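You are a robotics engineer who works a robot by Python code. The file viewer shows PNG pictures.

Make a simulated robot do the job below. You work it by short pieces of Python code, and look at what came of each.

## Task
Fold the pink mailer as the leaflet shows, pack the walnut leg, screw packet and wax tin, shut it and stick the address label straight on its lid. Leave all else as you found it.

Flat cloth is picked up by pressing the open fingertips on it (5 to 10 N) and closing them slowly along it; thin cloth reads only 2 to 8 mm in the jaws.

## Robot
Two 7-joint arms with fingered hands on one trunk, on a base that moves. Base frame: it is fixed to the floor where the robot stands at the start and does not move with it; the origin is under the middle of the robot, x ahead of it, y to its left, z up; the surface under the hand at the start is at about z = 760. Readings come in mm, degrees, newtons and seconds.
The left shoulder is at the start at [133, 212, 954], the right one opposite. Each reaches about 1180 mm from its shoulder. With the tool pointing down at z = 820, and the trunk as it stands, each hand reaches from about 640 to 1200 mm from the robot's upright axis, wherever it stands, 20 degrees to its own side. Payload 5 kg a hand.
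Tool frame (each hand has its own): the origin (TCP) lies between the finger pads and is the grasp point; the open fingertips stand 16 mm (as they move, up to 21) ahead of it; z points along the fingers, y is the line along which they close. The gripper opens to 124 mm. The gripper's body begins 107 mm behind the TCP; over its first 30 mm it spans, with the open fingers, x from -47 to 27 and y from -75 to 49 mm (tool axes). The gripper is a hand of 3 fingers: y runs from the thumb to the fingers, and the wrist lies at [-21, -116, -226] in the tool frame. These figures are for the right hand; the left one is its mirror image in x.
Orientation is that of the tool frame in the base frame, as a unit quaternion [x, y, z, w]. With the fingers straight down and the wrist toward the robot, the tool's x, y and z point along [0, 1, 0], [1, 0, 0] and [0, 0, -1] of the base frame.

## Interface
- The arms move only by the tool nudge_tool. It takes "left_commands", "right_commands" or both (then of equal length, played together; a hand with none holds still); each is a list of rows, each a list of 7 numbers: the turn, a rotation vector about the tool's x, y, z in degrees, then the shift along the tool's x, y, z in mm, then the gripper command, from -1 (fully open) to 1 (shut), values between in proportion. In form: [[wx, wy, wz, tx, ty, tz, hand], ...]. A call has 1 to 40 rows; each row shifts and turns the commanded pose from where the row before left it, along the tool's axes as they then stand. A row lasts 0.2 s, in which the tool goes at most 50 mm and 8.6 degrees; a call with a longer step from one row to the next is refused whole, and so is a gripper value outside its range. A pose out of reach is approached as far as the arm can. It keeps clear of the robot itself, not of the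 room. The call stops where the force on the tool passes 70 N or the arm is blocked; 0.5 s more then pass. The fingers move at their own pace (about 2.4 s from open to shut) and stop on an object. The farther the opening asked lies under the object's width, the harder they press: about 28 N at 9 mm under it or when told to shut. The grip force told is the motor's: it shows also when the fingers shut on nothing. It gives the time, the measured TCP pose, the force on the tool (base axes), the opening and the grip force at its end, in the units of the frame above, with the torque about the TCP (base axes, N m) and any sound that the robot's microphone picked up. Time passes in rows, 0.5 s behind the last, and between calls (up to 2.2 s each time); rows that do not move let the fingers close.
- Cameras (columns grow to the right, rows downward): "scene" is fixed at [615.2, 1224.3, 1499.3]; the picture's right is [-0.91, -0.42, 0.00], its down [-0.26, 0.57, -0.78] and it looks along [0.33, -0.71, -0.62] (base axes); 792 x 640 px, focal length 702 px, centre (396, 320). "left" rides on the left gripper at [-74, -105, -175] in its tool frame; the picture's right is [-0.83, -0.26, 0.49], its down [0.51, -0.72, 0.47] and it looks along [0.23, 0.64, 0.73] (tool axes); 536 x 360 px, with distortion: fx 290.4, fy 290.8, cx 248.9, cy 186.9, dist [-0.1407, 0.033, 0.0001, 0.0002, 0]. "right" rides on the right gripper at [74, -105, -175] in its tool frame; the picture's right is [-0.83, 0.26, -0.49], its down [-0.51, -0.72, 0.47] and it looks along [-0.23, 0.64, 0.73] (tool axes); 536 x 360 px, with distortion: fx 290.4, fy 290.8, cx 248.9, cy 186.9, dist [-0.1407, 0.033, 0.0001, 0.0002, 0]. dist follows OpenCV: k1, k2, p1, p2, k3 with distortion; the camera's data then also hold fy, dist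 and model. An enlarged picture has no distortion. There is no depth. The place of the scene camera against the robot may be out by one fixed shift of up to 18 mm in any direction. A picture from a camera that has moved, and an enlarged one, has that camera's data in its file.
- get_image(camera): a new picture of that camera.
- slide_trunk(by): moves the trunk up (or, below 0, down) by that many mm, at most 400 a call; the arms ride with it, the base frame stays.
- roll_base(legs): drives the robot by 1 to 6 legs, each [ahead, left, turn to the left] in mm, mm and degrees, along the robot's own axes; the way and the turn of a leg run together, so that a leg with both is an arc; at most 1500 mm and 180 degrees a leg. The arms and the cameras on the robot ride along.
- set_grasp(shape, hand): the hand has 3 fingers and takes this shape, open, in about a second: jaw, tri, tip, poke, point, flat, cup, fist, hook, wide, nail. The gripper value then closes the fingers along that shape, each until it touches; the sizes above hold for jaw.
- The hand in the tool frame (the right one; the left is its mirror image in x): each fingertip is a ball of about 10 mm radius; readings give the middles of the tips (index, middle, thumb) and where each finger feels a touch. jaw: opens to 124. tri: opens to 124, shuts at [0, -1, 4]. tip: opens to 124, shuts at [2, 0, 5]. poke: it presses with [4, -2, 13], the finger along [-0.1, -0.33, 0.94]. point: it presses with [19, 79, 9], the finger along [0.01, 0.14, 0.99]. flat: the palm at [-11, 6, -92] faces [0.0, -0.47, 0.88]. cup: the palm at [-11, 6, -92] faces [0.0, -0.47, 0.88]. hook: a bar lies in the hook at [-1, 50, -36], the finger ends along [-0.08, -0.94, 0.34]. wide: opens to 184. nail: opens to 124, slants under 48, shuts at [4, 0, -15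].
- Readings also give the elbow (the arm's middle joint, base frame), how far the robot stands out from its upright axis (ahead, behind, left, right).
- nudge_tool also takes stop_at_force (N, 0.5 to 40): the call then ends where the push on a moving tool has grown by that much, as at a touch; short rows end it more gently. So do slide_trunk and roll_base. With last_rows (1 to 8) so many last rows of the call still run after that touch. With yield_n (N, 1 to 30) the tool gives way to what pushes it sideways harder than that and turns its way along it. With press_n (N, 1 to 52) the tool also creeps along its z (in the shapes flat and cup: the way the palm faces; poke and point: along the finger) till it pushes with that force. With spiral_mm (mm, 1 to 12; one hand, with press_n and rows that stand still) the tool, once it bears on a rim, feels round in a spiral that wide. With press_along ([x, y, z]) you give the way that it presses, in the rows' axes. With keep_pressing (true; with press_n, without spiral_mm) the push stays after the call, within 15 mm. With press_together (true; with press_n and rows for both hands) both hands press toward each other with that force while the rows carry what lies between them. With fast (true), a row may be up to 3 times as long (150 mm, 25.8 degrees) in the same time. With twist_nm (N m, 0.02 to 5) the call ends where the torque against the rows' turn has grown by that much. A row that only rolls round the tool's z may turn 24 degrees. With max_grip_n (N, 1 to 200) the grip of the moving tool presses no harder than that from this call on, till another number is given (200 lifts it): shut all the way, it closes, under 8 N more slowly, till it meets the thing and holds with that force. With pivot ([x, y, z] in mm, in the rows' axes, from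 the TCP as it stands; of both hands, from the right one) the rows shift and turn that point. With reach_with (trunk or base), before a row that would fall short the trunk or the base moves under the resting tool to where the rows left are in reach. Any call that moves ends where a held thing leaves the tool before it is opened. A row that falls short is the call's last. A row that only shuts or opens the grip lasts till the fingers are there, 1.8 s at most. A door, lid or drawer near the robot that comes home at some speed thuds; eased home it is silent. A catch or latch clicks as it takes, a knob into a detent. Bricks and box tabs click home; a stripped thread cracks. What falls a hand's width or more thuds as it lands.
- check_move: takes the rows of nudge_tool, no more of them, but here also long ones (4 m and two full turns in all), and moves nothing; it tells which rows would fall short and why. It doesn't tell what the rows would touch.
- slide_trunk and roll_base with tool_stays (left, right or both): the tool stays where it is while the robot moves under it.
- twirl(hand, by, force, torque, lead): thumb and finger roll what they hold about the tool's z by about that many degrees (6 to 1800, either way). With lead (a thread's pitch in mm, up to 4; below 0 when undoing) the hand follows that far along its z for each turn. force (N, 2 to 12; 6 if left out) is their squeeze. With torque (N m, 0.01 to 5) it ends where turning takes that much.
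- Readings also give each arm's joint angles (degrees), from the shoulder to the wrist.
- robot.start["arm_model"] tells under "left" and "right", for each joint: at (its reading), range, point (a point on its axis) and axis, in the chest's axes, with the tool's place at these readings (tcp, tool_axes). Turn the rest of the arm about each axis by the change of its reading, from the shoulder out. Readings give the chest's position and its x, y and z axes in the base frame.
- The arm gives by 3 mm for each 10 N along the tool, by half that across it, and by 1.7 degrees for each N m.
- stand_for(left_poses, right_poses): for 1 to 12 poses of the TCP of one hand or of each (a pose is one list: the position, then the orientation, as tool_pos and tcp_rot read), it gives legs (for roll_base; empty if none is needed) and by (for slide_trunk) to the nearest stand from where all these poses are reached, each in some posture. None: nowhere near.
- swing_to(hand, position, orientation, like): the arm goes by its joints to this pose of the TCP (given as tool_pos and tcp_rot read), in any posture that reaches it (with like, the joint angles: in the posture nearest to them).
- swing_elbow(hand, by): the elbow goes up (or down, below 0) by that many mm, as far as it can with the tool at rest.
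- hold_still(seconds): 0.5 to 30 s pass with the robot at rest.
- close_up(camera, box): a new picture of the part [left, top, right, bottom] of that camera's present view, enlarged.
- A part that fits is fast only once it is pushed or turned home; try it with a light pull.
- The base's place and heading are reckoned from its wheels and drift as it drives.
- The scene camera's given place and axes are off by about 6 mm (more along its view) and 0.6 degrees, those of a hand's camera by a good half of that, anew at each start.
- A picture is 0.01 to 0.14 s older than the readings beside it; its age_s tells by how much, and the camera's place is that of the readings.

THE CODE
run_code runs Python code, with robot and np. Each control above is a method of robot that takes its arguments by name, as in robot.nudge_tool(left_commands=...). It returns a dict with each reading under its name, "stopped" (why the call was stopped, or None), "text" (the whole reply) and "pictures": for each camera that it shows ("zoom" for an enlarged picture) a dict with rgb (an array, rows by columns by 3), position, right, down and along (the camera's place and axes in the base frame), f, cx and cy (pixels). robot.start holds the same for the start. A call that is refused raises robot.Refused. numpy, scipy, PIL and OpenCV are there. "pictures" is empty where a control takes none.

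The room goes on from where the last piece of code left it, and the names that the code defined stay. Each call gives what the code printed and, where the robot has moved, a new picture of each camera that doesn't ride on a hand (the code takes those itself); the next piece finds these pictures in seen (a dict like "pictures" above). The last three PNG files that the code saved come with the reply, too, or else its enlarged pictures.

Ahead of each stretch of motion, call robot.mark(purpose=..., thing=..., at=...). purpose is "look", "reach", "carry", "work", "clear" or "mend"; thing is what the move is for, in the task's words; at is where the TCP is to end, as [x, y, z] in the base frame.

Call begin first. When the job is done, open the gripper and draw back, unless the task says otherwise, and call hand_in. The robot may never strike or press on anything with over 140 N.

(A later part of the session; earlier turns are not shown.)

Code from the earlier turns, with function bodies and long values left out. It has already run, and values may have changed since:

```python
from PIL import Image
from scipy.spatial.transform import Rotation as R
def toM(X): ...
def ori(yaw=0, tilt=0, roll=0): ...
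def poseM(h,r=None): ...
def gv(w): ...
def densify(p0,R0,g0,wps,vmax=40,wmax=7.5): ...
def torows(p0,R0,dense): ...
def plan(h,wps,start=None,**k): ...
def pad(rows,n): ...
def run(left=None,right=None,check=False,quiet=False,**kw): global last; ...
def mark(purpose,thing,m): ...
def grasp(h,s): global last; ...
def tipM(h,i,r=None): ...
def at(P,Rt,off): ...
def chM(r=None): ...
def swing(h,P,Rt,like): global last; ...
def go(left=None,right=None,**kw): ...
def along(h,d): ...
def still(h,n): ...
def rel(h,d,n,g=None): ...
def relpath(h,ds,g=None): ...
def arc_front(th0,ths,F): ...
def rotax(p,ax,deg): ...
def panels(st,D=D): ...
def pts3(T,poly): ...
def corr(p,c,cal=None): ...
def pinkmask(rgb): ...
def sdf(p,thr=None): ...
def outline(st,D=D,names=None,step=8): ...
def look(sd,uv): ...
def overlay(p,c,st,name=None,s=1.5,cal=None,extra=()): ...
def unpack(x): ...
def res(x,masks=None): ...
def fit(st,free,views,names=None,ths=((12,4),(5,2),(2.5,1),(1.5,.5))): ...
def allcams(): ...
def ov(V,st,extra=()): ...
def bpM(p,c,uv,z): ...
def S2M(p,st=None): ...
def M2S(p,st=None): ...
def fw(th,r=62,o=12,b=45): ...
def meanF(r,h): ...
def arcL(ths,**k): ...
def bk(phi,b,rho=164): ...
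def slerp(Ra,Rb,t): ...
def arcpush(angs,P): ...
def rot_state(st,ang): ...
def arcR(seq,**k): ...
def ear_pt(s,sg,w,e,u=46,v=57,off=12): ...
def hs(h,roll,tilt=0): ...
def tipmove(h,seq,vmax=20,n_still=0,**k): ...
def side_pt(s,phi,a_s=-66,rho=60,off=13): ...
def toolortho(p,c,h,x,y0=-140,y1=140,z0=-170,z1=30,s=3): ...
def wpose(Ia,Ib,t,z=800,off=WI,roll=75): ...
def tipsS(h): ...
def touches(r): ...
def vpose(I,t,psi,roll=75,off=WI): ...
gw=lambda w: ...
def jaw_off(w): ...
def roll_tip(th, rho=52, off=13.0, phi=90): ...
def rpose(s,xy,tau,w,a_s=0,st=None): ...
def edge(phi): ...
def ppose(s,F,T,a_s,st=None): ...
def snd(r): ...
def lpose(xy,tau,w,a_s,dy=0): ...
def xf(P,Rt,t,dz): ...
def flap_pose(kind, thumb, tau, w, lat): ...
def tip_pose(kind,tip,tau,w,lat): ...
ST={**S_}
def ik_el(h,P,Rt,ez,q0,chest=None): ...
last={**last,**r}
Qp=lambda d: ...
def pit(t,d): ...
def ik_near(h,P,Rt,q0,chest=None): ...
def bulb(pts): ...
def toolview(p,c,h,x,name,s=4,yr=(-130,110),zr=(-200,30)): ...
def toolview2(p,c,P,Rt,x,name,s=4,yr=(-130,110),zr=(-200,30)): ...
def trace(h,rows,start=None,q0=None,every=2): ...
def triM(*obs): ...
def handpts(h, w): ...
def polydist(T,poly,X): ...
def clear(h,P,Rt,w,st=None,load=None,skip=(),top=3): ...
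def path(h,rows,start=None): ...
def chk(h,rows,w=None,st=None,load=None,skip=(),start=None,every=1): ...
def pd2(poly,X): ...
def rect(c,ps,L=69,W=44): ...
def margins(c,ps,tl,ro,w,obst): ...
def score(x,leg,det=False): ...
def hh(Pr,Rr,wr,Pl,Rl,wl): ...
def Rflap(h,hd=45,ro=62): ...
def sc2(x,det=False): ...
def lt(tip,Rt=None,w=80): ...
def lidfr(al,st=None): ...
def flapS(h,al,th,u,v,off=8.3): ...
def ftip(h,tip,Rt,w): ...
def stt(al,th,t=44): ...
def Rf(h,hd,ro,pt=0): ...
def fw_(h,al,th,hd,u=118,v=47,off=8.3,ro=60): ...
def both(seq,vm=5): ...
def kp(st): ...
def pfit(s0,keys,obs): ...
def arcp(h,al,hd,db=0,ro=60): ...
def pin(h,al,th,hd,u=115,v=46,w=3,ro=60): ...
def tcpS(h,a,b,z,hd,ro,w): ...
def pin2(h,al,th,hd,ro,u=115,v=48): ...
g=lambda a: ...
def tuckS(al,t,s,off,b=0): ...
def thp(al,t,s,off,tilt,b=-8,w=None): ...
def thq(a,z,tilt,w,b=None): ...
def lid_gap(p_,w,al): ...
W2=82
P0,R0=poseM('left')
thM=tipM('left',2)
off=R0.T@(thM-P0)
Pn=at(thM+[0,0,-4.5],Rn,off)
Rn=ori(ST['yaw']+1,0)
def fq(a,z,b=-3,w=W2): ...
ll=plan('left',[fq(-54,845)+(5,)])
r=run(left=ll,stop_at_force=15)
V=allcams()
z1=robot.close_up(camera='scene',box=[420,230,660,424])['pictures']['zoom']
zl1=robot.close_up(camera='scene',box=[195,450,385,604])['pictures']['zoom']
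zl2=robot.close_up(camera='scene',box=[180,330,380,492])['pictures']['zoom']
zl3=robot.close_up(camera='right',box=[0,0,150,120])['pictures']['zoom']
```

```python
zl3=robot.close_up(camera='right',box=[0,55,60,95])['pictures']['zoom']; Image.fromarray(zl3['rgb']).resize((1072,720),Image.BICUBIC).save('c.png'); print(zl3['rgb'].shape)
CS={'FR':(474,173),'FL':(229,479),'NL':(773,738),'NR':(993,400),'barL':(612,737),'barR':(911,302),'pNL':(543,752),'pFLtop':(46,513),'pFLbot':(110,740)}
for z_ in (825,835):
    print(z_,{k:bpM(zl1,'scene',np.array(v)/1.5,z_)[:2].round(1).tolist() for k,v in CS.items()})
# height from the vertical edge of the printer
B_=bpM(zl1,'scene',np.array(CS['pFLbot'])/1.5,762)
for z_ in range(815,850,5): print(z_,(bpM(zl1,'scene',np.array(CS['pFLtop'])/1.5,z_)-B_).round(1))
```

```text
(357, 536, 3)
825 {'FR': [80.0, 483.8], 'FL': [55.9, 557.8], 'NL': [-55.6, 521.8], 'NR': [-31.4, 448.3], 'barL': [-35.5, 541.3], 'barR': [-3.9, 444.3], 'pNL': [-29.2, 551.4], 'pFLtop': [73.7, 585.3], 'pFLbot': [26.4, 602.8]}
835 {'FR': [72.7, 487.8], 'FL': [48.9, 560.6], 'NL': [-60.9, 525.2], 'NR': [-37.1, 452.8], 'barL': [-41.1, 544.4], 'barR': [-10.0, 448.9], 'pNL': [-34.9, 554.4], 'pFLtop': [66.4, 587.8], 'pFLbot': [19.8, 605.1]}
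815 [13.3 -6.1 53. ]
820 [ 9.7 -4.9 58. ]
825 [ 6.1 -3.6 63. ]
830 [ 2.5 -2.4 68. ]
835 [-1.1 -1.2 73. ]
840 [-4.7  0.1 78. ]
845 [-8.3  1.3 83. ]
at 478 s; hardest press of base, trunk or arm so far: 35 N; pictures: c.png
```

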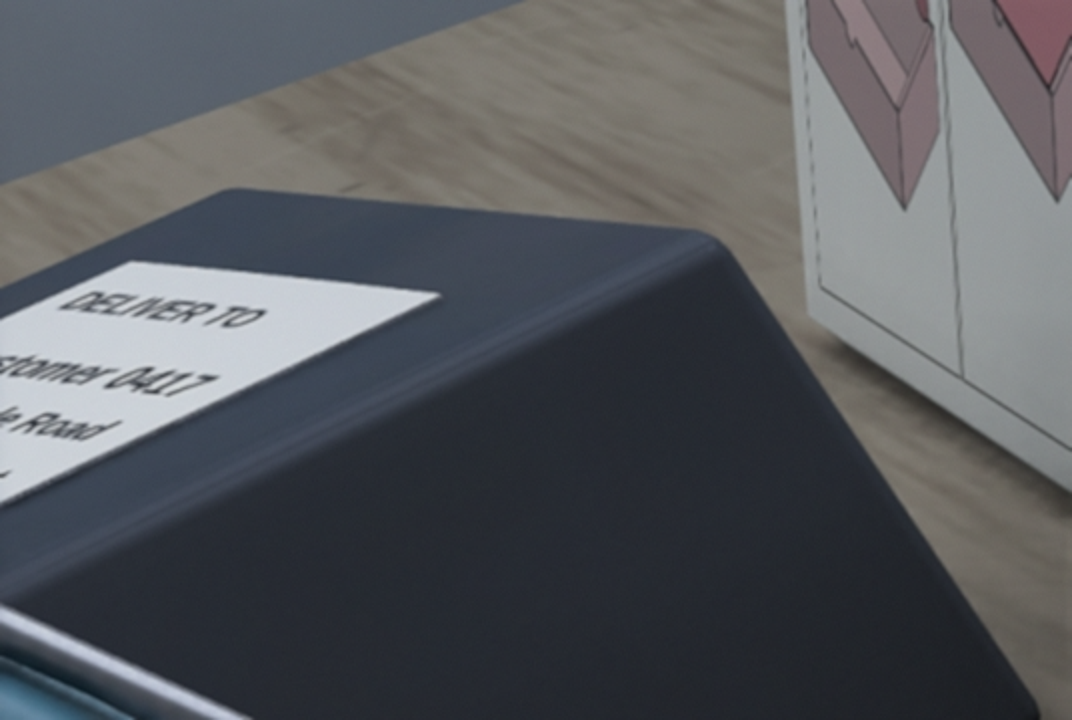

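```python
for k,uv in (('FR',(442,295)),('FL',(129,262))):
    print(k,triM((zl1,'scene',np.array(CS[k])/1.5),(zl3,'right',np.array(uv)/2)))
```

```text
FR (array([ 73.68431065, 487.9137288 , 835.91890932]), [1.4, 1.4])
FL (array([ 49.78183012, 560.84347918, 836.23187719]), [1.4, 1.4])
at 478 s; hardest press of base, trunk or arm so far: 35 N; pictures: none, as the robot has not moved
```

```python
pl,pr=V[0][0],V[1][0]
ob=[(pl,'left','lR',np.array([545,243])/1.5),(pl,'left','hR',np.array([448,92])/1.5),(pl,'left','fR',np.array([568,238])/1.5),(pl,'left','fRb',np.array([584,296])/1.5),(pl,'left','fL',np.array([197,420])/1.5)]
sL=pfit(stt(-2,90,90),['a','b','yaw','f'],ob)
ST.update(a=sL['a'],b=sL['b'],yaw=sL['yaw'],lid=92,t=88,dL=90,dR=90)
Rs=R.from_euler('z',ST['yaw'],degrees=True).as_matrix()
LH=17.8; le=np.array([np.cos(np.radians(LH)),np.sin(np.radians(LH)),0]); LN=np.array([-49.5,489.4,836.])
Rlab=ori(LH,74); pinL=at(LN+11*le,Rlab,(1.5,-2,4)); preL=pinL-48*le+[0,0,4]
Pl,Rl=poseM('left')
ll=plan('left',[(Pl+[0,0,35],Rl,gv(82),18),(np.array([-75,150,905.]),slerp(Rl,Rlab,.3),gv(60),45),(np.array([-115,360,890.]),slerp(Rl,Rlab,.75),gv(44),45),(preL-12*le+[0,-8,12],Rlab,gv(44),30),(preL,Rlab,gv(44),12)],wmax=8.3)
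def bench(h,P,Rt,w):
    A,nm=handpts(h,w); X=P+A[:,:3]@Rt.T
    d=np.hypot(np.maximum(0,-190-X[:,0]),np.maximum(0,X[:,2]-760))-A[:,3]; i=np.argmin(d)
    Y=(X-LN)@np.stack([le,[-le[1],le[0],0],[0,0,1]],1); lo=np.array([26,-60,-76]); hi=np.array([140,60,0]); d2=np.linalg.norm(np.maximum(0,np.maximum(lo-Y,Y-hi)),axis=1)-A[:,3]; j=np.argmin(d2)
    return (round(d[i]),nm[i]),(round(d2[j]),nm[j])
print(len(ll)); trace('left',ll,every=2); print([bench('left',*x) for x in path('left',ll)[::3]], bench('left',pinL,Rlab,44), bench('left',pinL,Rlab,0))
Pr,Rr=poseM('right'); Rh=ori(ST['yaw']+80); WR=S2M([62,-50,905])
rr=plan('right',[(Pr+Rs@np.array([10,-8,35]),Rr,gv(100),15),(S2M([66,-125,890]),slerp(Rr,Rh,.35),gv(60),20),(WR,Rh,gv(30),18)],wmax=6)
print(len(rr)); chk('right',rr,every=2); trace('right',rr,every=30)
n=max(len(ll),len(rr)); print(robot.check_move(left_commands=pad(ll,n),right_commands=pad(rr,n))['text'])
print([hh(*b_,*a_)[0] for a_,b_ in zip(path('left',pad(ll,n)),path('right',pad(rr,n)))])
```

```text
{'a': 47.6, 'b': -7.5, 'yaw': -11.3, 'f': 87.3} [ 0.7 -0.9 -0.8 -1.4 -0.7  0.2 -1.3  2.4  2.7  0.1]
17
0 [-56.  -0. 868.] [ 92.  36. -70. 128.  36. -95.  71.] 0.0 el [-237.  461.  985.] (array([-185.,  239., 1037.]), 277)
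2 [-61.  37. 891.] [ 93.  41. -69. 134.  32. -96.  72.] 0.0 el [-257.  495.  997.] (array([-208.,  272., 1049.]), 289)
4 [-70. 112. 900.] [ 89.  52. -70. 142.  19. -92.  74.] 0.0 el [-321.  562. 1010.] (array([-265.,  337., 1044.]), 294)
6 [-83. 192. 902.] [105.  65. -96. 144.   3. -82.  89.] 25.5 el [-371.  622. 1102.] (array([-302.,  402., 1063.]), 322)
8 [-99. 276. 896.] [ 115.   75. -123.  144.  -27.  -80.  105.] 28.7 el [-447.  658. 1136.] (array([-366.,  462., 1037.]), 328)
10 [-115.  360.  890.] [ 113.   85. -130.  143.  -49.  -82.  114.] 0.0 el [-531.  678. 1138.] (array([-434.,  504., 1015.]), 353)
12 [-107.  412.  873.] [ 109.   84. -132.  135.  -60.  -88.  123.] 0.0 el [-527.  677. 1132.] (array([-430.,  526.,  982.]), 327)
14 [-99. 464. 855.] [ 106.   81. -133.  125.  -66.  -97.  133.] 0.0 el [-507.  672. 1121.] (array([-413.,  547.,  947.]), 291)
16 [-87. 476. 843.] [ 106.   80. -133.  122.  -66.  -97.  135.] 0.0 el [-499.  670. 1119.] (array([-404.,  552.,  940.]), 279)
[((93, 'indextip'), (422, 'middletip')), ((114, 'thumbtip'), (349, 'middletip')), ((111, 'thumbtip'), (239, 'middletip')), ((96, 'thumbtip'), (142, 'middletip')), ((70, 'thumb2'), (97, 'middletip')), ((40, 'thumb2'), (63, 'indextip'))] ((7, 'cam'), (14, 'thumbtip')) ((7, 'cam'), (5, 'middletip'))
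14
0 [  55. -132.  832.] [(4, 'k', 'indextip'), (5, 'lid', 'indextip'), (21, 'dR', 'indextip')] bulb 255 
2 [  61. -138.  855.] [(17, 'k', 'indextip'), (17, 'lid', 'indextip'), (26, 'dR', 'middletip')] bulb 272 
4 [  64. -131.  873.] [(24, 'k', 'middletip'), (24, 'lid', 'middletip'), (27, 'dR', 'middletip')] bulb 293 
6 [  66. -125.  890.] [(35, 'k', 'middletip'), (35, 'lid', 'middletip'), (38, 'dR', 'middletip')] bulb 314 
8 [  65. -104.  894.] [(38, 'k', 'middletip'), (38, 'lid', 'middletip'), (39, 'oR', 'thumbtip')] bulb 325 
10 [ 64. -82. 899.] [(42, 'k', 'middletip'), (42, 'lid', 'middletip'), (43, 'iR', 'thumbtip')] bulb 337 
12 [ 63. -61. 903.] [(47, 'k', 'middletip'), (47, 'lid', 'middletip'), (56, 'dR', 'thumbtip')] bulb 349 
13 [ 62. -50. 905.] [(49, 'k', 'middletip'), (49, 'lid', 'middletip'), (64, 'dR', 'thumbtip')] bulb 354 
0 [  75. -148.  832.] [ 95.  55. -75.  96. 107. -41.   9.] 0.0 el [-318. -591. 1046.] (array([-119., -472., 1015.]), 255)
13 [ 99. -69. 905.] [110.  42. -78.  95.  93. -59. -19.] 0.0 el [-221. -512. 1102.] (array([ -51., -350., 1114.]), 354)
left hand would fall short: row 6, 7, 8, 9, 10, 11, 12 (row 6: joint 4 at its end (1 is at the shoulder); short by 17.0 mm and 3.0 degrees; another posture of the arm reaches the last pose; with reach_with the robot looks for a place from which the rows are in reach)
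left fingertips at the last pose, as now bent (base frame): [[844.0, 831.0, 890.0], [845.0, 855.0, 889.0], [815.0, 840.0, 792.0]]
right fingertips at the last pose, as now bent (base frame): [[845.0, 314.0, 900.0], [863.0, 298.0, 900.0], [770.0, 219.0, 901.0]]
[141, 147, 181, 210, 241, 274, 313, 345, 378, 410, 441, 450, 460, 470, 494, 496, 498]
at 478 s; hardest press of base, trunk or arm so far: 35 N; pictures: scene
```

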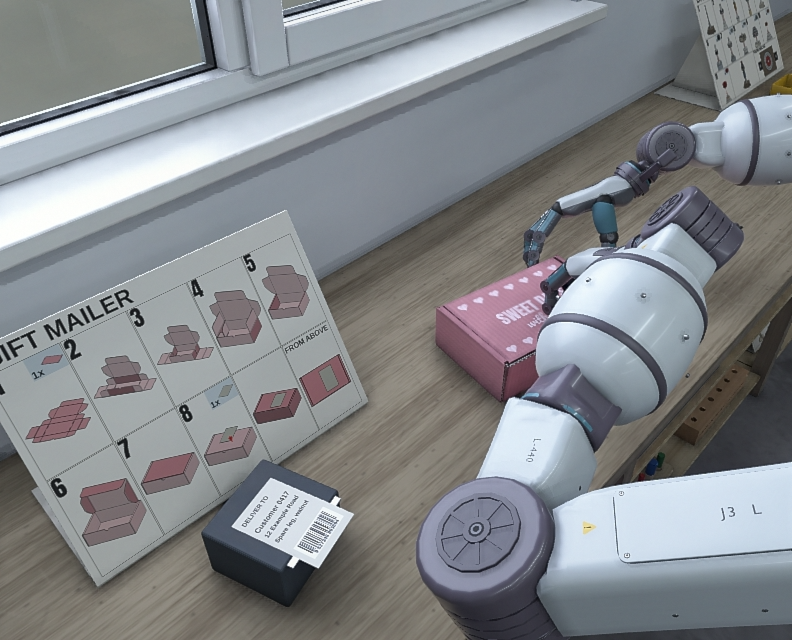

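```python
Rlab=ori(LH,70); pinL=at(LN+11*le,Rlab,(1.5,-2,4)); preL=pinL-48*le+[0,0,4]
ll=plan('left',[(Pl+[3,0,32],Rl,gv(82),16),(np.array([-20,150,895.]),slerp(Rl,Rlab,.25),gv(60),45),(np.array([-55,320,880.]),slerp(Rl,Rlab,.7),gv(44),45),(np.array([-98,420,858.]),slerp(Rl,Rlab,.95),gv(44),35),(preL-6*le+[0,-6,6],Rlab,gv(44),25),(preL,Rlab,gv(44),10)],wmax=8.3)
print(len(ll)); trace('left',ll,every=2); print([bench('left',*x) for x in path('left',ll)[::2]], bench('left',pinL,Rlab,44), bench('left',pinL,Rlab,0))
print([clear('left',*x)[0][0] for x in path('left',ll)[:7]])
n=max(len(ll),len(rr)); t=robot.check_move(left_commands=pad(ll,n),right_commands=pad(rr,n))['text']; print(t)
```

```text
20
0 [-55.  -0. 861.] [ 92.  36. -70. 128.  36. -95.  71.] 0.0 el [-239.  461.  982.] (array([-185.,  239., 1032.]), 272)
2 [-53.  -0. 883.] [ 94.  36. -69. 128.  38. -96.  70.] 0.0 el [-232.  459.  992.] (array([-181.,  238., 1048.]), 288)
4 [-37.  75. 889.] [ 92.  46. -69. 133.  30. -91.  70.] 0.0 el [-282.  525. 1005.] (array([-214.,  305., 1047.]), 288)
6 [-20. 150. 895.] [ 89.  56. -68. 136.  20. -83.  71.] 0.0 el [-343.  582. 1022.] (array([-251.,  368., 1046.]), 292)
8 [-34. 218. 889.] [ 81.  66. -70. 141.  -0. -78.  79.] 0.0 el [-418.  627. 1034.] (array([-314.,  418., 1024.]), 291)
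10 [-48. 286. 883.] [ 73.  74. -73. 141. -23. -75.  93.] 0.0 el [-483.  656. 1058.] (array([-367.,  460., 1003.]), 301)
12 [-66. 345. 874.] [ 67.  80. -76. 138. -43. -77. 106.] 0.0 el [-522.  668. 1079.] (array([-403.,  490.,  984.]), 309)
14 [-87. 395. 864.] [ 62.  82. -79. 134. -57. -83. 118.] 0.0 el [-542.  673. 1090.] (array([-426.,  514.,  962.]), 311)
16 [-95. 444. 854.] [ 60.  84. -81. 129. -64. -87. 126.] 0.0 el [-551.  675. 1097.] (array([-435.,  538.,  947.]), 308)
18 [-90. 472. 846.] [ 59.  84. -81. 125. -66. -87. 130.] 0.0 el [-553.  676. 1100.] (array([-433.,  552.,  941.]), 303)
19 [-87. 476. 843.] [ 59.  84. -81. 124. -66. -87. 131.] 0.0 el [-553.  676. 1099.] (array([-431.,  554.,  939.]), 301)
[((87, 'indextip'), (422, 'middletip')), ((108, 'indextip'), (423, 'middletip')), ((109, 'thumbtip'), (348, 'middletip')), ((110, 'thumbtip'), (275, 'middletip')), ((98, 'thumbtip'), (206, 'middletip')), ((88, 'thumbtip'), (142, 'middletip')), ((77, 'thumbtip'), (96, 'middletip')), ((62, 'thumb2'), (79, 'middletip')), ((48, 'thumb2'), (71, 'middletip')), ((40, 'thumb2'), (57, 'middletip'))] ((21, 'cam'), (16, 'thumbtip')) ((21, 'cam'), (5, 'middletip'))
[10, 21, 32, 38, 44, 46, 52]
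every row is in reach
left fingertips at the last pose, as now bent (base frame): [[847.0, 831.0, 889.0], [848.0, 855.0, 888.0], [811.0, 841.0, 793.0]]
right fingertips at the last pose, as now bent (base frame): [[845.0, 314.0, 900.0], [863.0, 298.0, 900.0], [770.0, 219.0, 901.0]]
at 478 s; hardest press of base, trunk or arm so far: 35 N; pictures: scene
```

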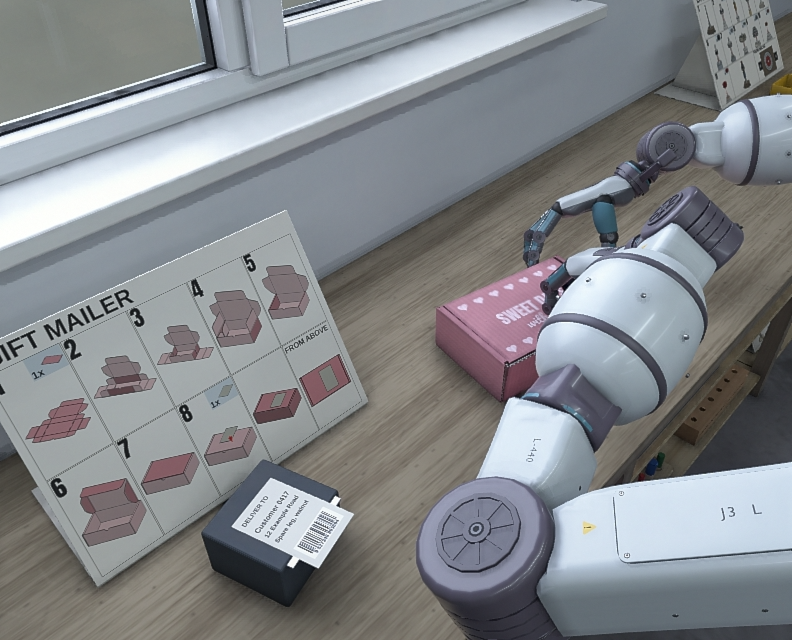

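```python
mark('reach','address label',pinL)
r=go(left=ll,right=rr); print(toM(last['left_elbow']),[l for l in r['text'].split('\n') if 'leant' in l])
V=allcams(); pl,pr=V[0][0],V[1][0]
LC=[np.array(x) for x in ([72.4,488,836],[48.5,561,836],[-61.4,525.5,836],[-37.7,453.2,836])]
overlay(pl,'left',None,'a.png',extra=LC); overlay(pr,'right',ST,'b.png')
z1=robot.close_up(camera='scene',box=[420,230,660,424])['pictures']['zoom']; Image.fromarray(z1['rgb']).save('c.png')
```

```text
t 482.3 stopped: None
left M [-89.1 476.2 842. ] y [0.33 0.11 0.94] z [ 0.89  0.29 -0.34] F [-0.4  0.1  0.4] w 44.8 gf 0.0 q [54, 84, -76, 124, -66, -86, 131]
right M [ 99.  -70.4 905.3] y [ 0.37  0.93 -0.  ] z [ 0. -0. -1.] F [0.1 0.1 0. ] w 30.4 gf 0.0 q [110, 42, -78, 96, 92, -59, -19]
  | left joints allow a turn about the tool's z of: [100.0, -70.0]
  | right joints allow a turn about the tool's z of: [180.0, -150.0]
  | hardest press of base, trunk or arm so far: 35 N
  | stops so far: 2
[-555.26090142  676.16348715 1097.9       ] []
at 482 s; hardest press of base, trunk or arm so far: 35 N; pictures: scene, a.png, b.png, c.png
```

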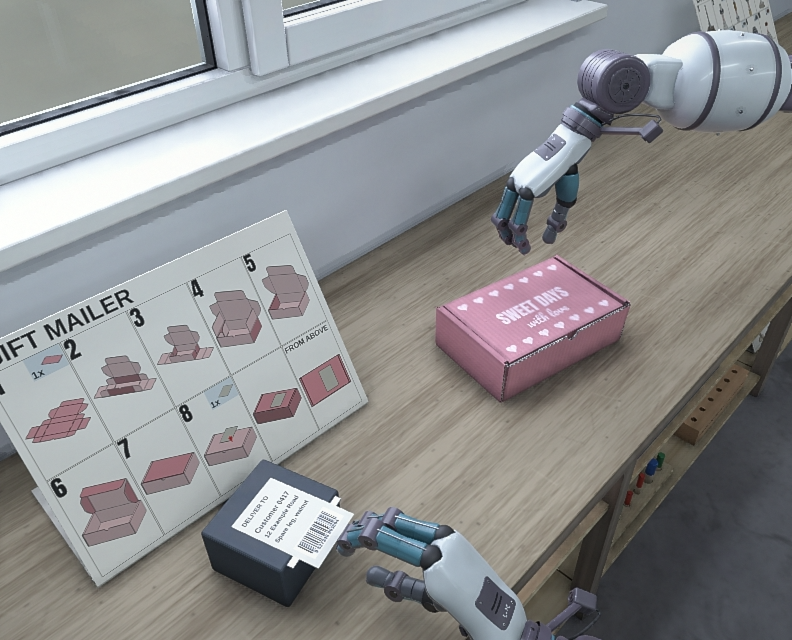

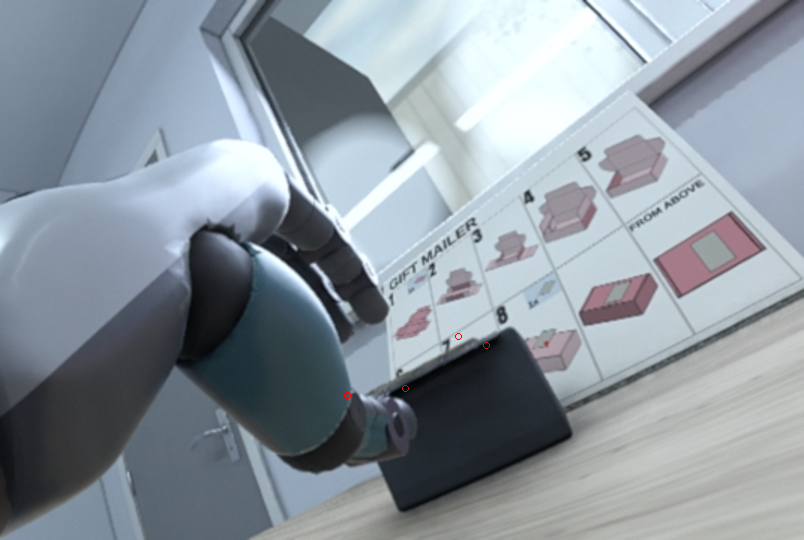

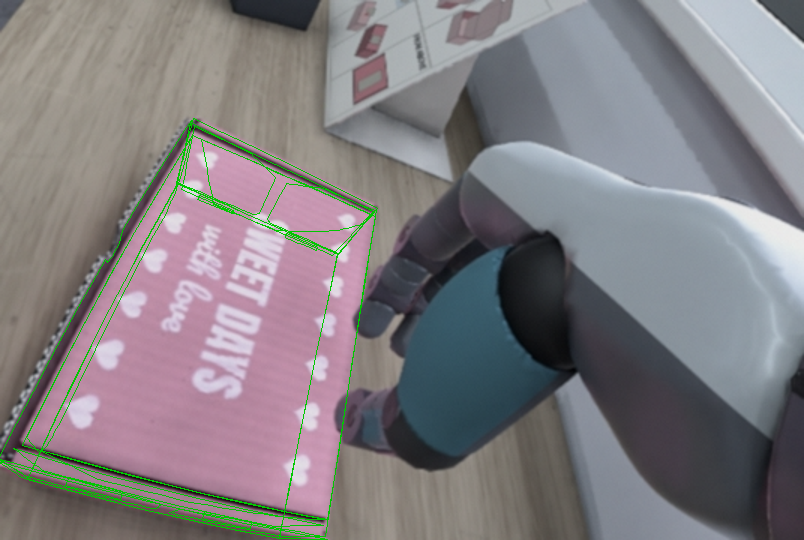

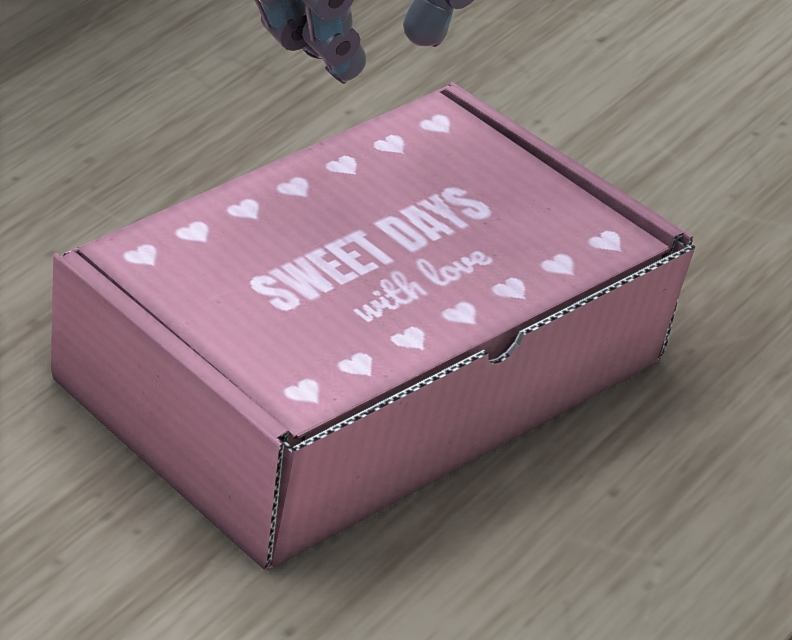

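```python
za=robot.close_up(camera='left',box=[225,195,360,285])['pictures']['zoom']
overlay(za,'left',None,'a.png',s=2,extra=LC+[tipM('left',2)])
zb=robot.close_up(camera='scene',box=[270,470,440,608])['pictures']['zoom']
overlay(zb,'scene',None,'b.png',s=1.5,extra=LC+[tipM('left',i) for i in range(3)])
```

```text
at 482 s; hardest press of base, trunk or arm so far: 35 N; pictures: a.png, b.png
```

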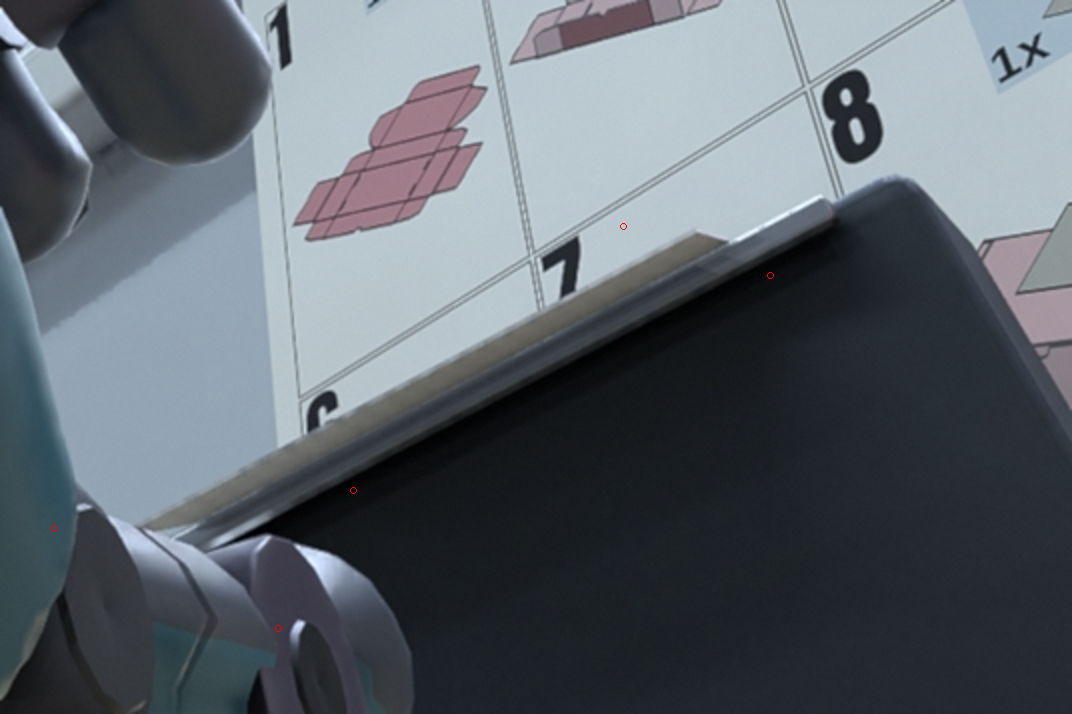

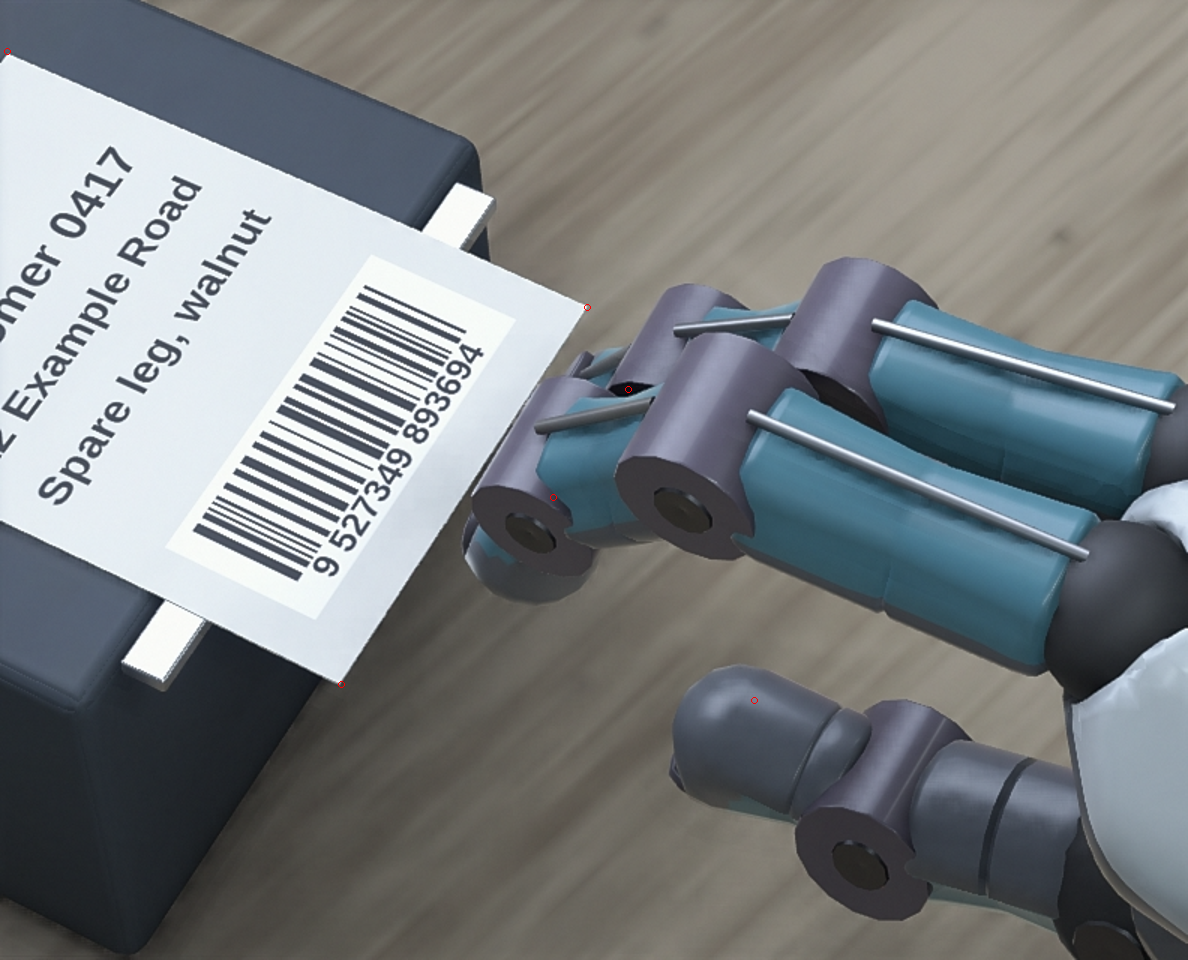

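```python
dpx=np.array([754,700])-np.array([740,735])*0.5-np.array([754-26,700+44])*0.5; print(dpx)
X,e=triM((zb,'scene',(np.array([587,307])+dpx)/1.5),(za,'left',np.array([695,231])/2)); print(X,e)
zL=X[2]
CN={k:bpM(zl1,'scene',(np.array(v)+dpx*170/190)/1.5,zL) for k,v in CS.items() if k in ('FR','FL','NL','NR')}
CN['barL']=bpM(zl1,'scene',(np.array(CS['barL'])+dpx*170/190)/1.5,zL-1.5); CN['barR']=bpM(zl1,'scene',(np.array(CS['barR'])+dpx*170/190)/1.5,zL-1.5)
print({k:v.round(1).tolist() for k,v in CN.items()})
overlay(za,'left',None,'a.png',s=2,extra=list(CN.values()))
d=(CN['FR']+CN['FL']-CN['NR']-CN['NL'])/2; LH=np.degrees(np.arctan2(d[1],d[0])); le=d/np.linalg.norm(d); LN=(CN['NR']+CN['NL'])/2
print(LH,np.linalg.norm(d),LN,((CN['barL']+CN['barR'])/2-LN)@le)
```

```text
[ 20.  -39.5]
[-33.60841045 446.21163563 833.12178584] [1.8, 1.8]
{'FR': [78.5, 479.4, 833.1], 'FL': [54.2, 553.5, 833.1], 'NL': [-56.9, 518.0, 833.1], 'NR': [-32.6, 444.4, 833.1], 'barL': [-36.1, 536.9, 831.6], 'barR': [-4.3, 439.6, 831.6]}
17.590998180218353 116.5297231160084 [-44.76304323 481.20796797 833.12178584] 25.545594180122063
at 482 s; hardest press of base, trunk or arm so far: 35 N; pictures: a.png
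```

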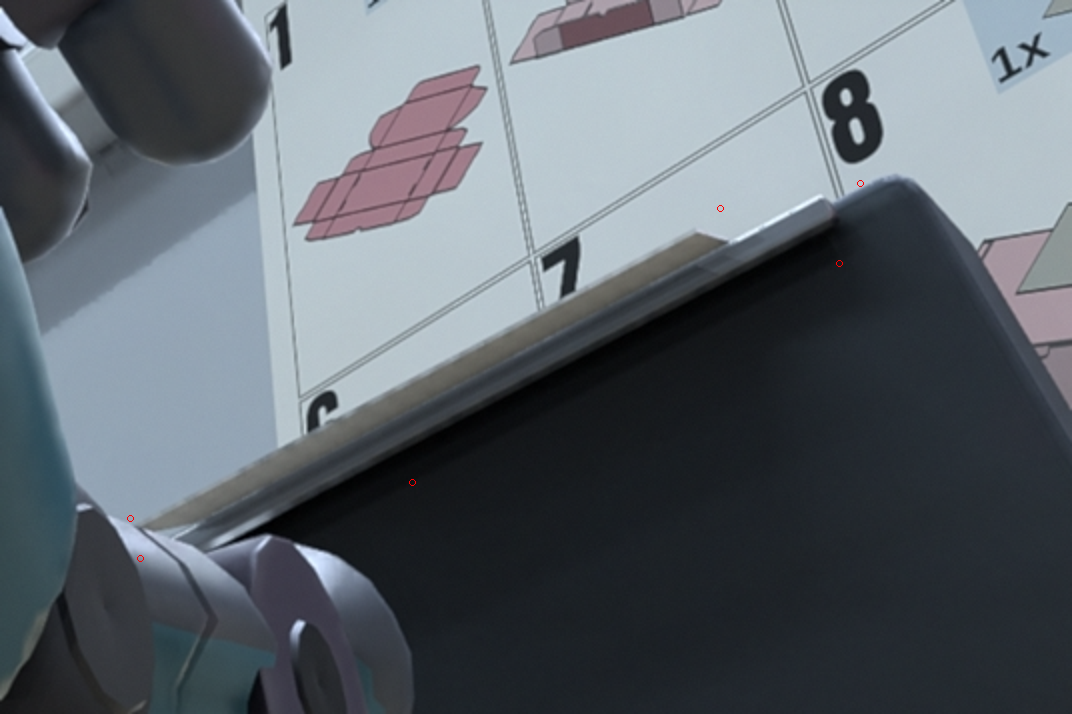

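```python
LN=np.array([-45.3,482.7,832.7]); Rlab=ori(LH,70); pinL=at(LN+12.3*le,Rlab,(0,-2,4))
ll=plan('left',[(pinL-16*le+[0,0,1],Rlab,gv(30),14),(pinL,Rlab,gv(30),6)])
r=go(left=ll); print(touches(r),[((tipM('left',i)-LN)@le).round(1) for i in range(3)],[tipM('left',i)[2].round(1) for i in range(3)])
za=robot.close_up(camera='left',box=[200,190,380,310])['pictures']['zoom']
overlay(za,'left',None,'a.png',s=2)
zb=robot.close_up(camera='scene',box=[220,460,420,622])['pictures']['zoom']
overlay(zb,'scene',None,'b.png',s=1.5)
```

```text
t 483.9 stopped: None
left M [-36.5 486.3 836.1] y [0.33 0.11 0.94] z [ 0.9   0.28 -0.34] F [-0.7 -0.6  0. ] w 29.1 gf 0.0 q [60, 81, -78, 118, -64, -82, 131]
  | left joints allow a turn about the tool's z of: [100.0, -220.0]
  | hardest press of base, trunk or arm so far: 35 N
  | stops so far: 2
[] [np.float64(22.3), np.float64(22.9), np.float64(3.6)] [np.float64(856.7), np.float64(858.0), np.float64(811.2)]
at 484 s; hardest press of base, trunk or arm so far: 35 N; pictures: scene, a.png, b.png
```

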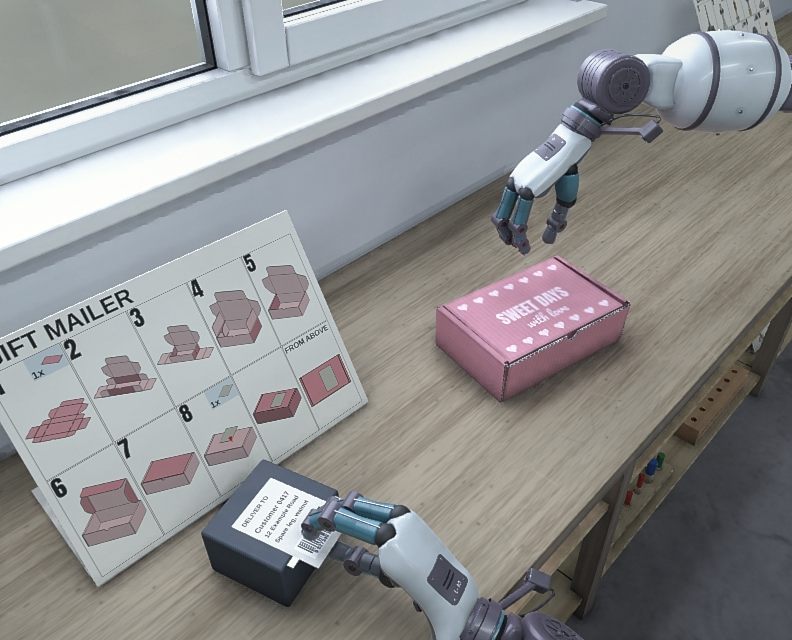

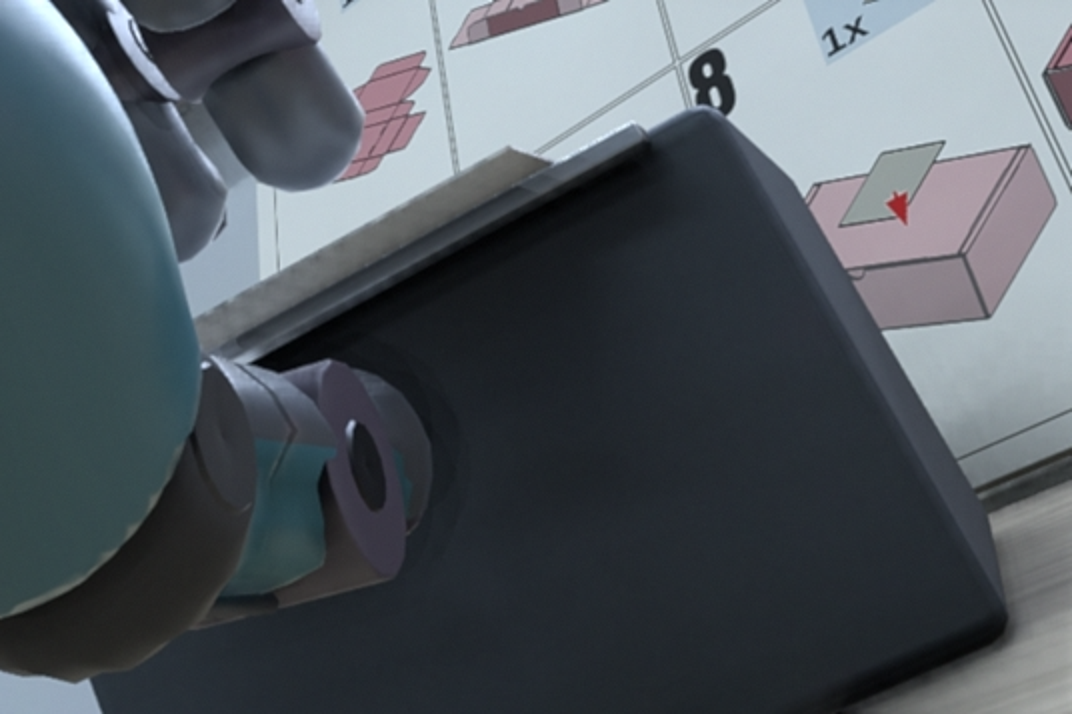

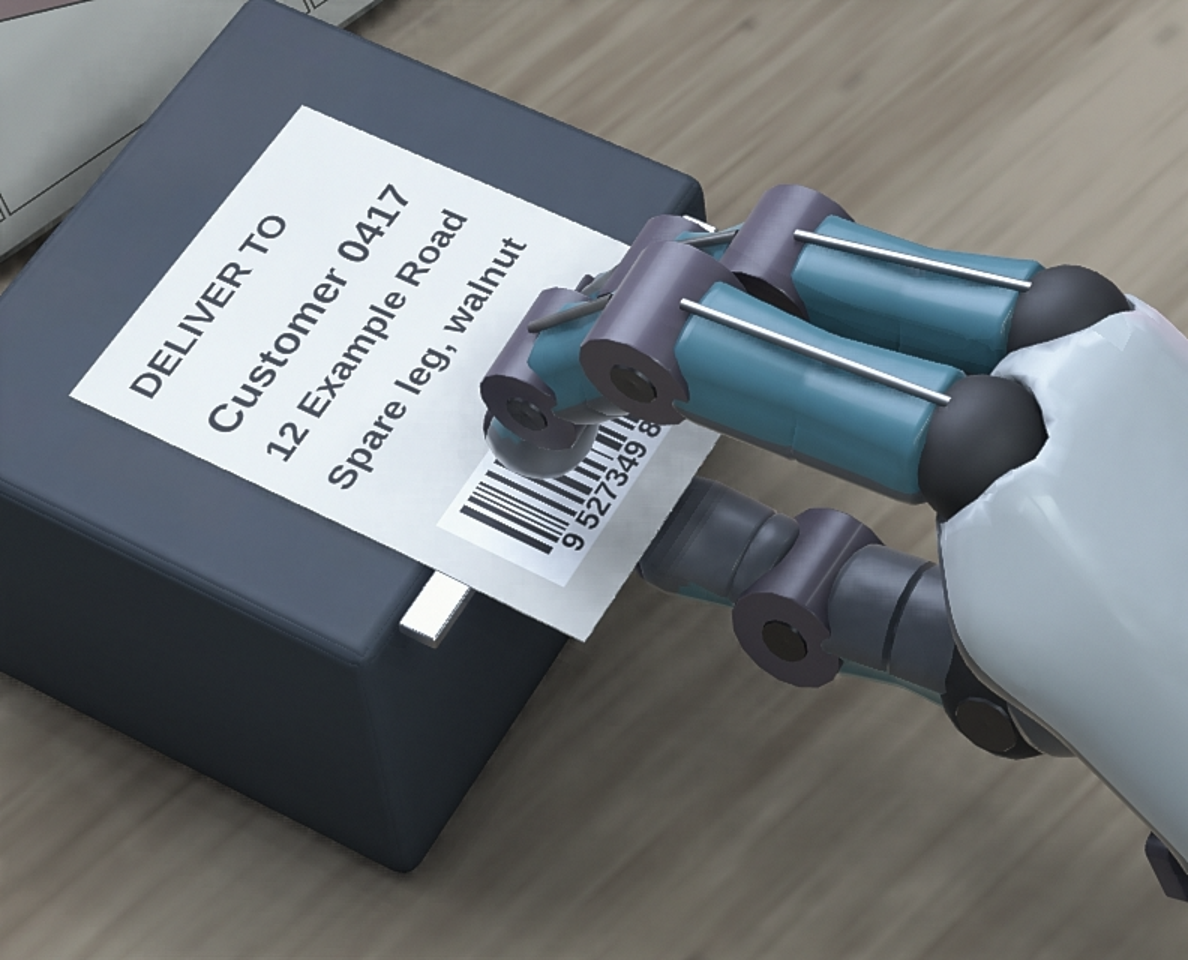

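```python
r=run(left=[[0,0,0,0,0,0,1]]*2,max_grip_n=9); print(touches(r),r['left_fingertips'],[((tipM('left',i)-LN)@le).round(1) for i in range(3)],[tipM('left',i)[2].round(1) for i in range(3)],snd(r))
za=robot.close_up(camera='left',box=[200,190,380,310])['pictures']['zoom']
overlay(za,'left',None,'a.png',s=2)
zb=robot.close_up(camera='scene',box=[220,460,420,622])['pictures']['zoom']
overlay(zb,'scene',None,'b.png',s=1.5)
```

```text
t 485.6 stopped: None
left M [-38.8 485.6 836.8] y [0.32 0.1  0.94] z [ 0.9   0.28 -0.34] F [0.8 1.1 3.2] w 0.3 gf 9.3 q [60, 81, -77, 118, -64, -82, 131]
  | left_mean force: [0.09, 0.02, 1.09]
  | left_touch: [[-8.5, 1.4, 7.6], [15.8, 0.1, 7.5], [-0.1, -3.7, -1.8]]
  | right_mean force: [0.04, 0.0, 0.05]
  | left joints allow a turn about the tool's z of: [100.0, -220.0]
  | hardest press of base, trunk or arm so far: 35 N
  | stops so far: 2
['left_touch: [[-8.5, 1.4, 7.6], [15.8, 0.1, 7.5], [-0.1, -3.7, -1.8]]'] [[-9.1, 8.5, 6.4], [15.7, 8.1, 4.8], [0.6, -9.5, 3.2]] [np.float64(16.0), np.float64(14.3), np.float64(6.8)] [np.float64(842.6), np.float64(842.8), np.float64(826.8)] []
at 486 s; hardest press of base, trunk or arm so far: 35 N; pictures: scene, a.png, b.png
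```

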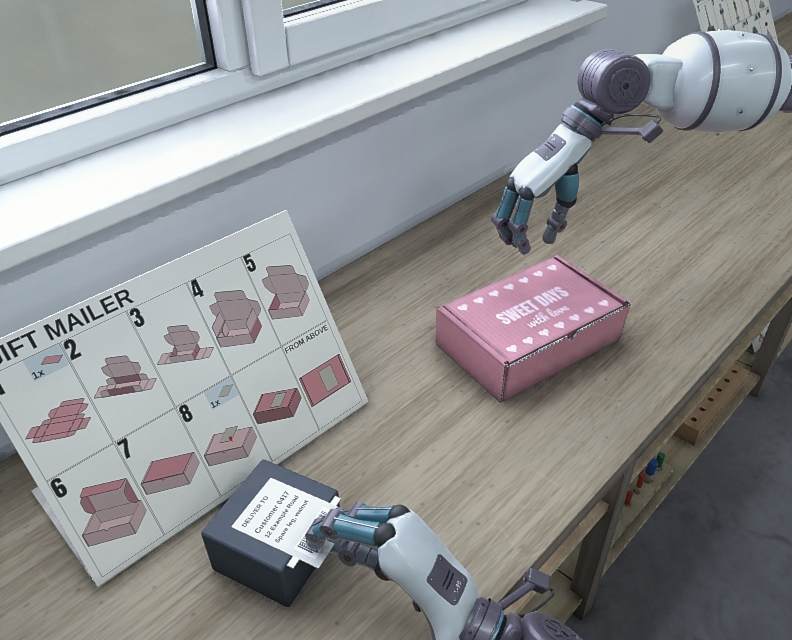

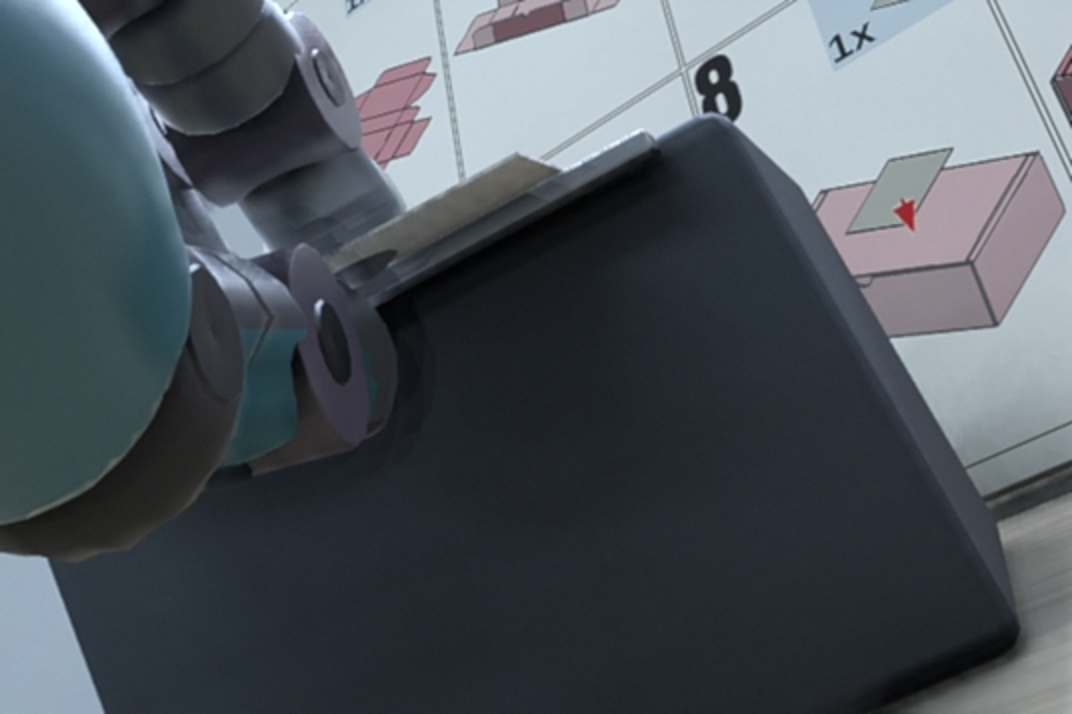

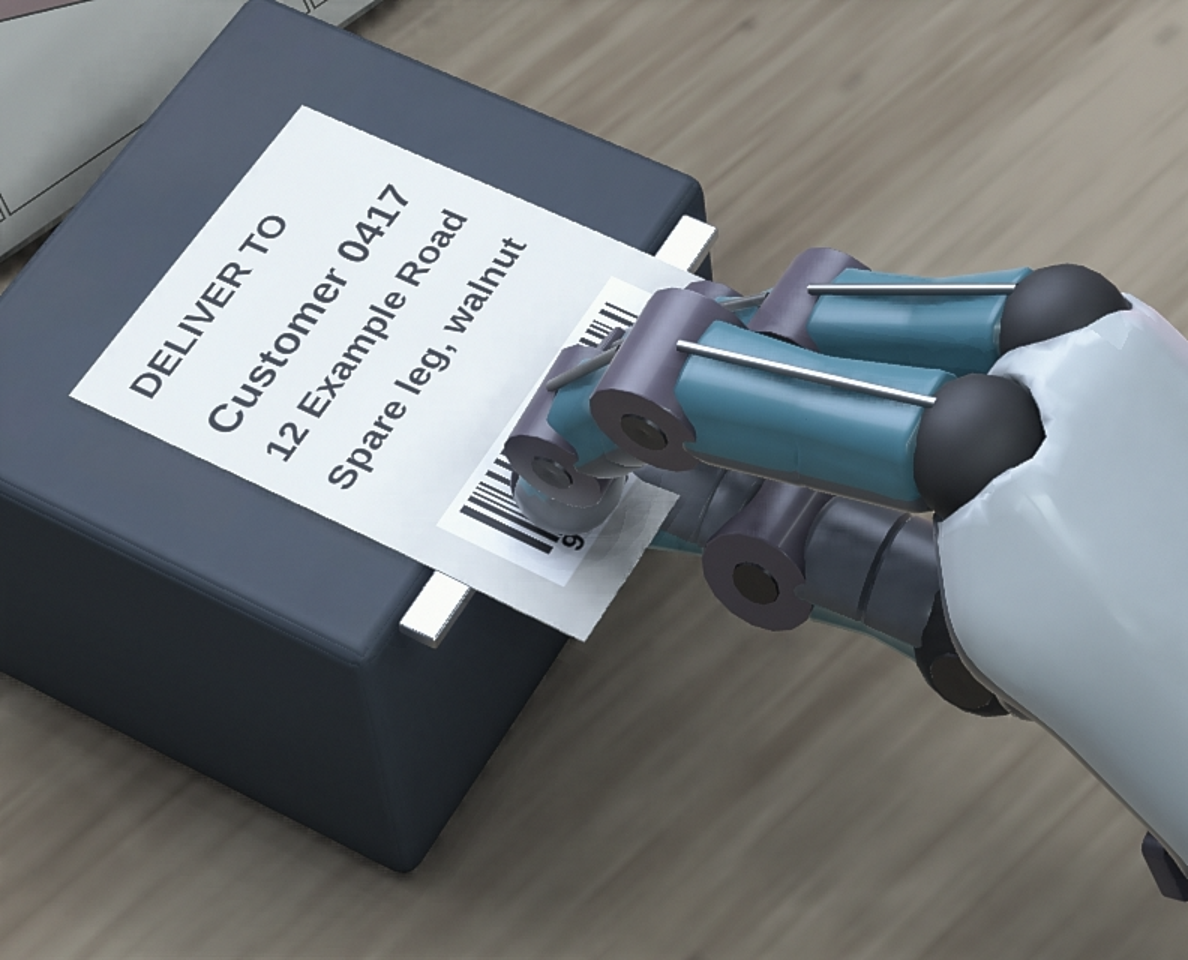

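```python
P0,R0=poseM('left'); pc=P0+R0@np.array([0,-1,4])
R1=ori(LH,79)
ll=plan('left',[(at(pc+[0,0,10]-1*le,ori(LH,73),(0,-1,4)),ori(LH,73),1,3.5),(at(pc+[0,0,50]-8*le,R1,(0,-1,4)),R1,1,10)])
mark('carry','address label',S2M([-46,-20,870]))
r=go(left=ll); print(touches(r),r['left_fingertips'],snd(r))
za=robot.close_up(camera='left',box=[200,160,440,320])['pictures']['zoom']
overlay(za,'left',None,'a.png',s=2)
zb=robot.close_up(camera='scene',box=[190,440,420,626])['pictures']['zoom']
overlay(zb,'scene',None,'b.png',s=1.5)
```

```text
t 487.6 stopped: None
left M [-46.4 481.3 887.5] y [0.18 0.05 0.98] z [ 0.94  0.29 -0.19] F [ 0.3 -1.2  0.2] w 0.3 gf 8.9 q [60, 82, -76, 120, -70, -87, 131]
  | left_touch: [[-7.5, -1.2, 5.8], [13.5, 0.4, 2.9], [-1.4, -0.8, 4.0]]
  | left joints allow a turn about the tool's z of: [100.0, -70.0]
  | hardest press of base, trunk or arm so far: 35 N
  | stops so far: 2
['left_touch: [[-7.5, -1.2, 5.8], [13.5, 0.4, 2.9], [-1.4, -0.8, 4.0]]'] [[-9.6, 6.2, 4.7], [15.4, 9.2, 4.1], [-0.1, -9.2, 3.5]] []
at 488 s; hardest press of base, trunk or arm so far: 35 N; pictures: scene, a.png, b.png
```

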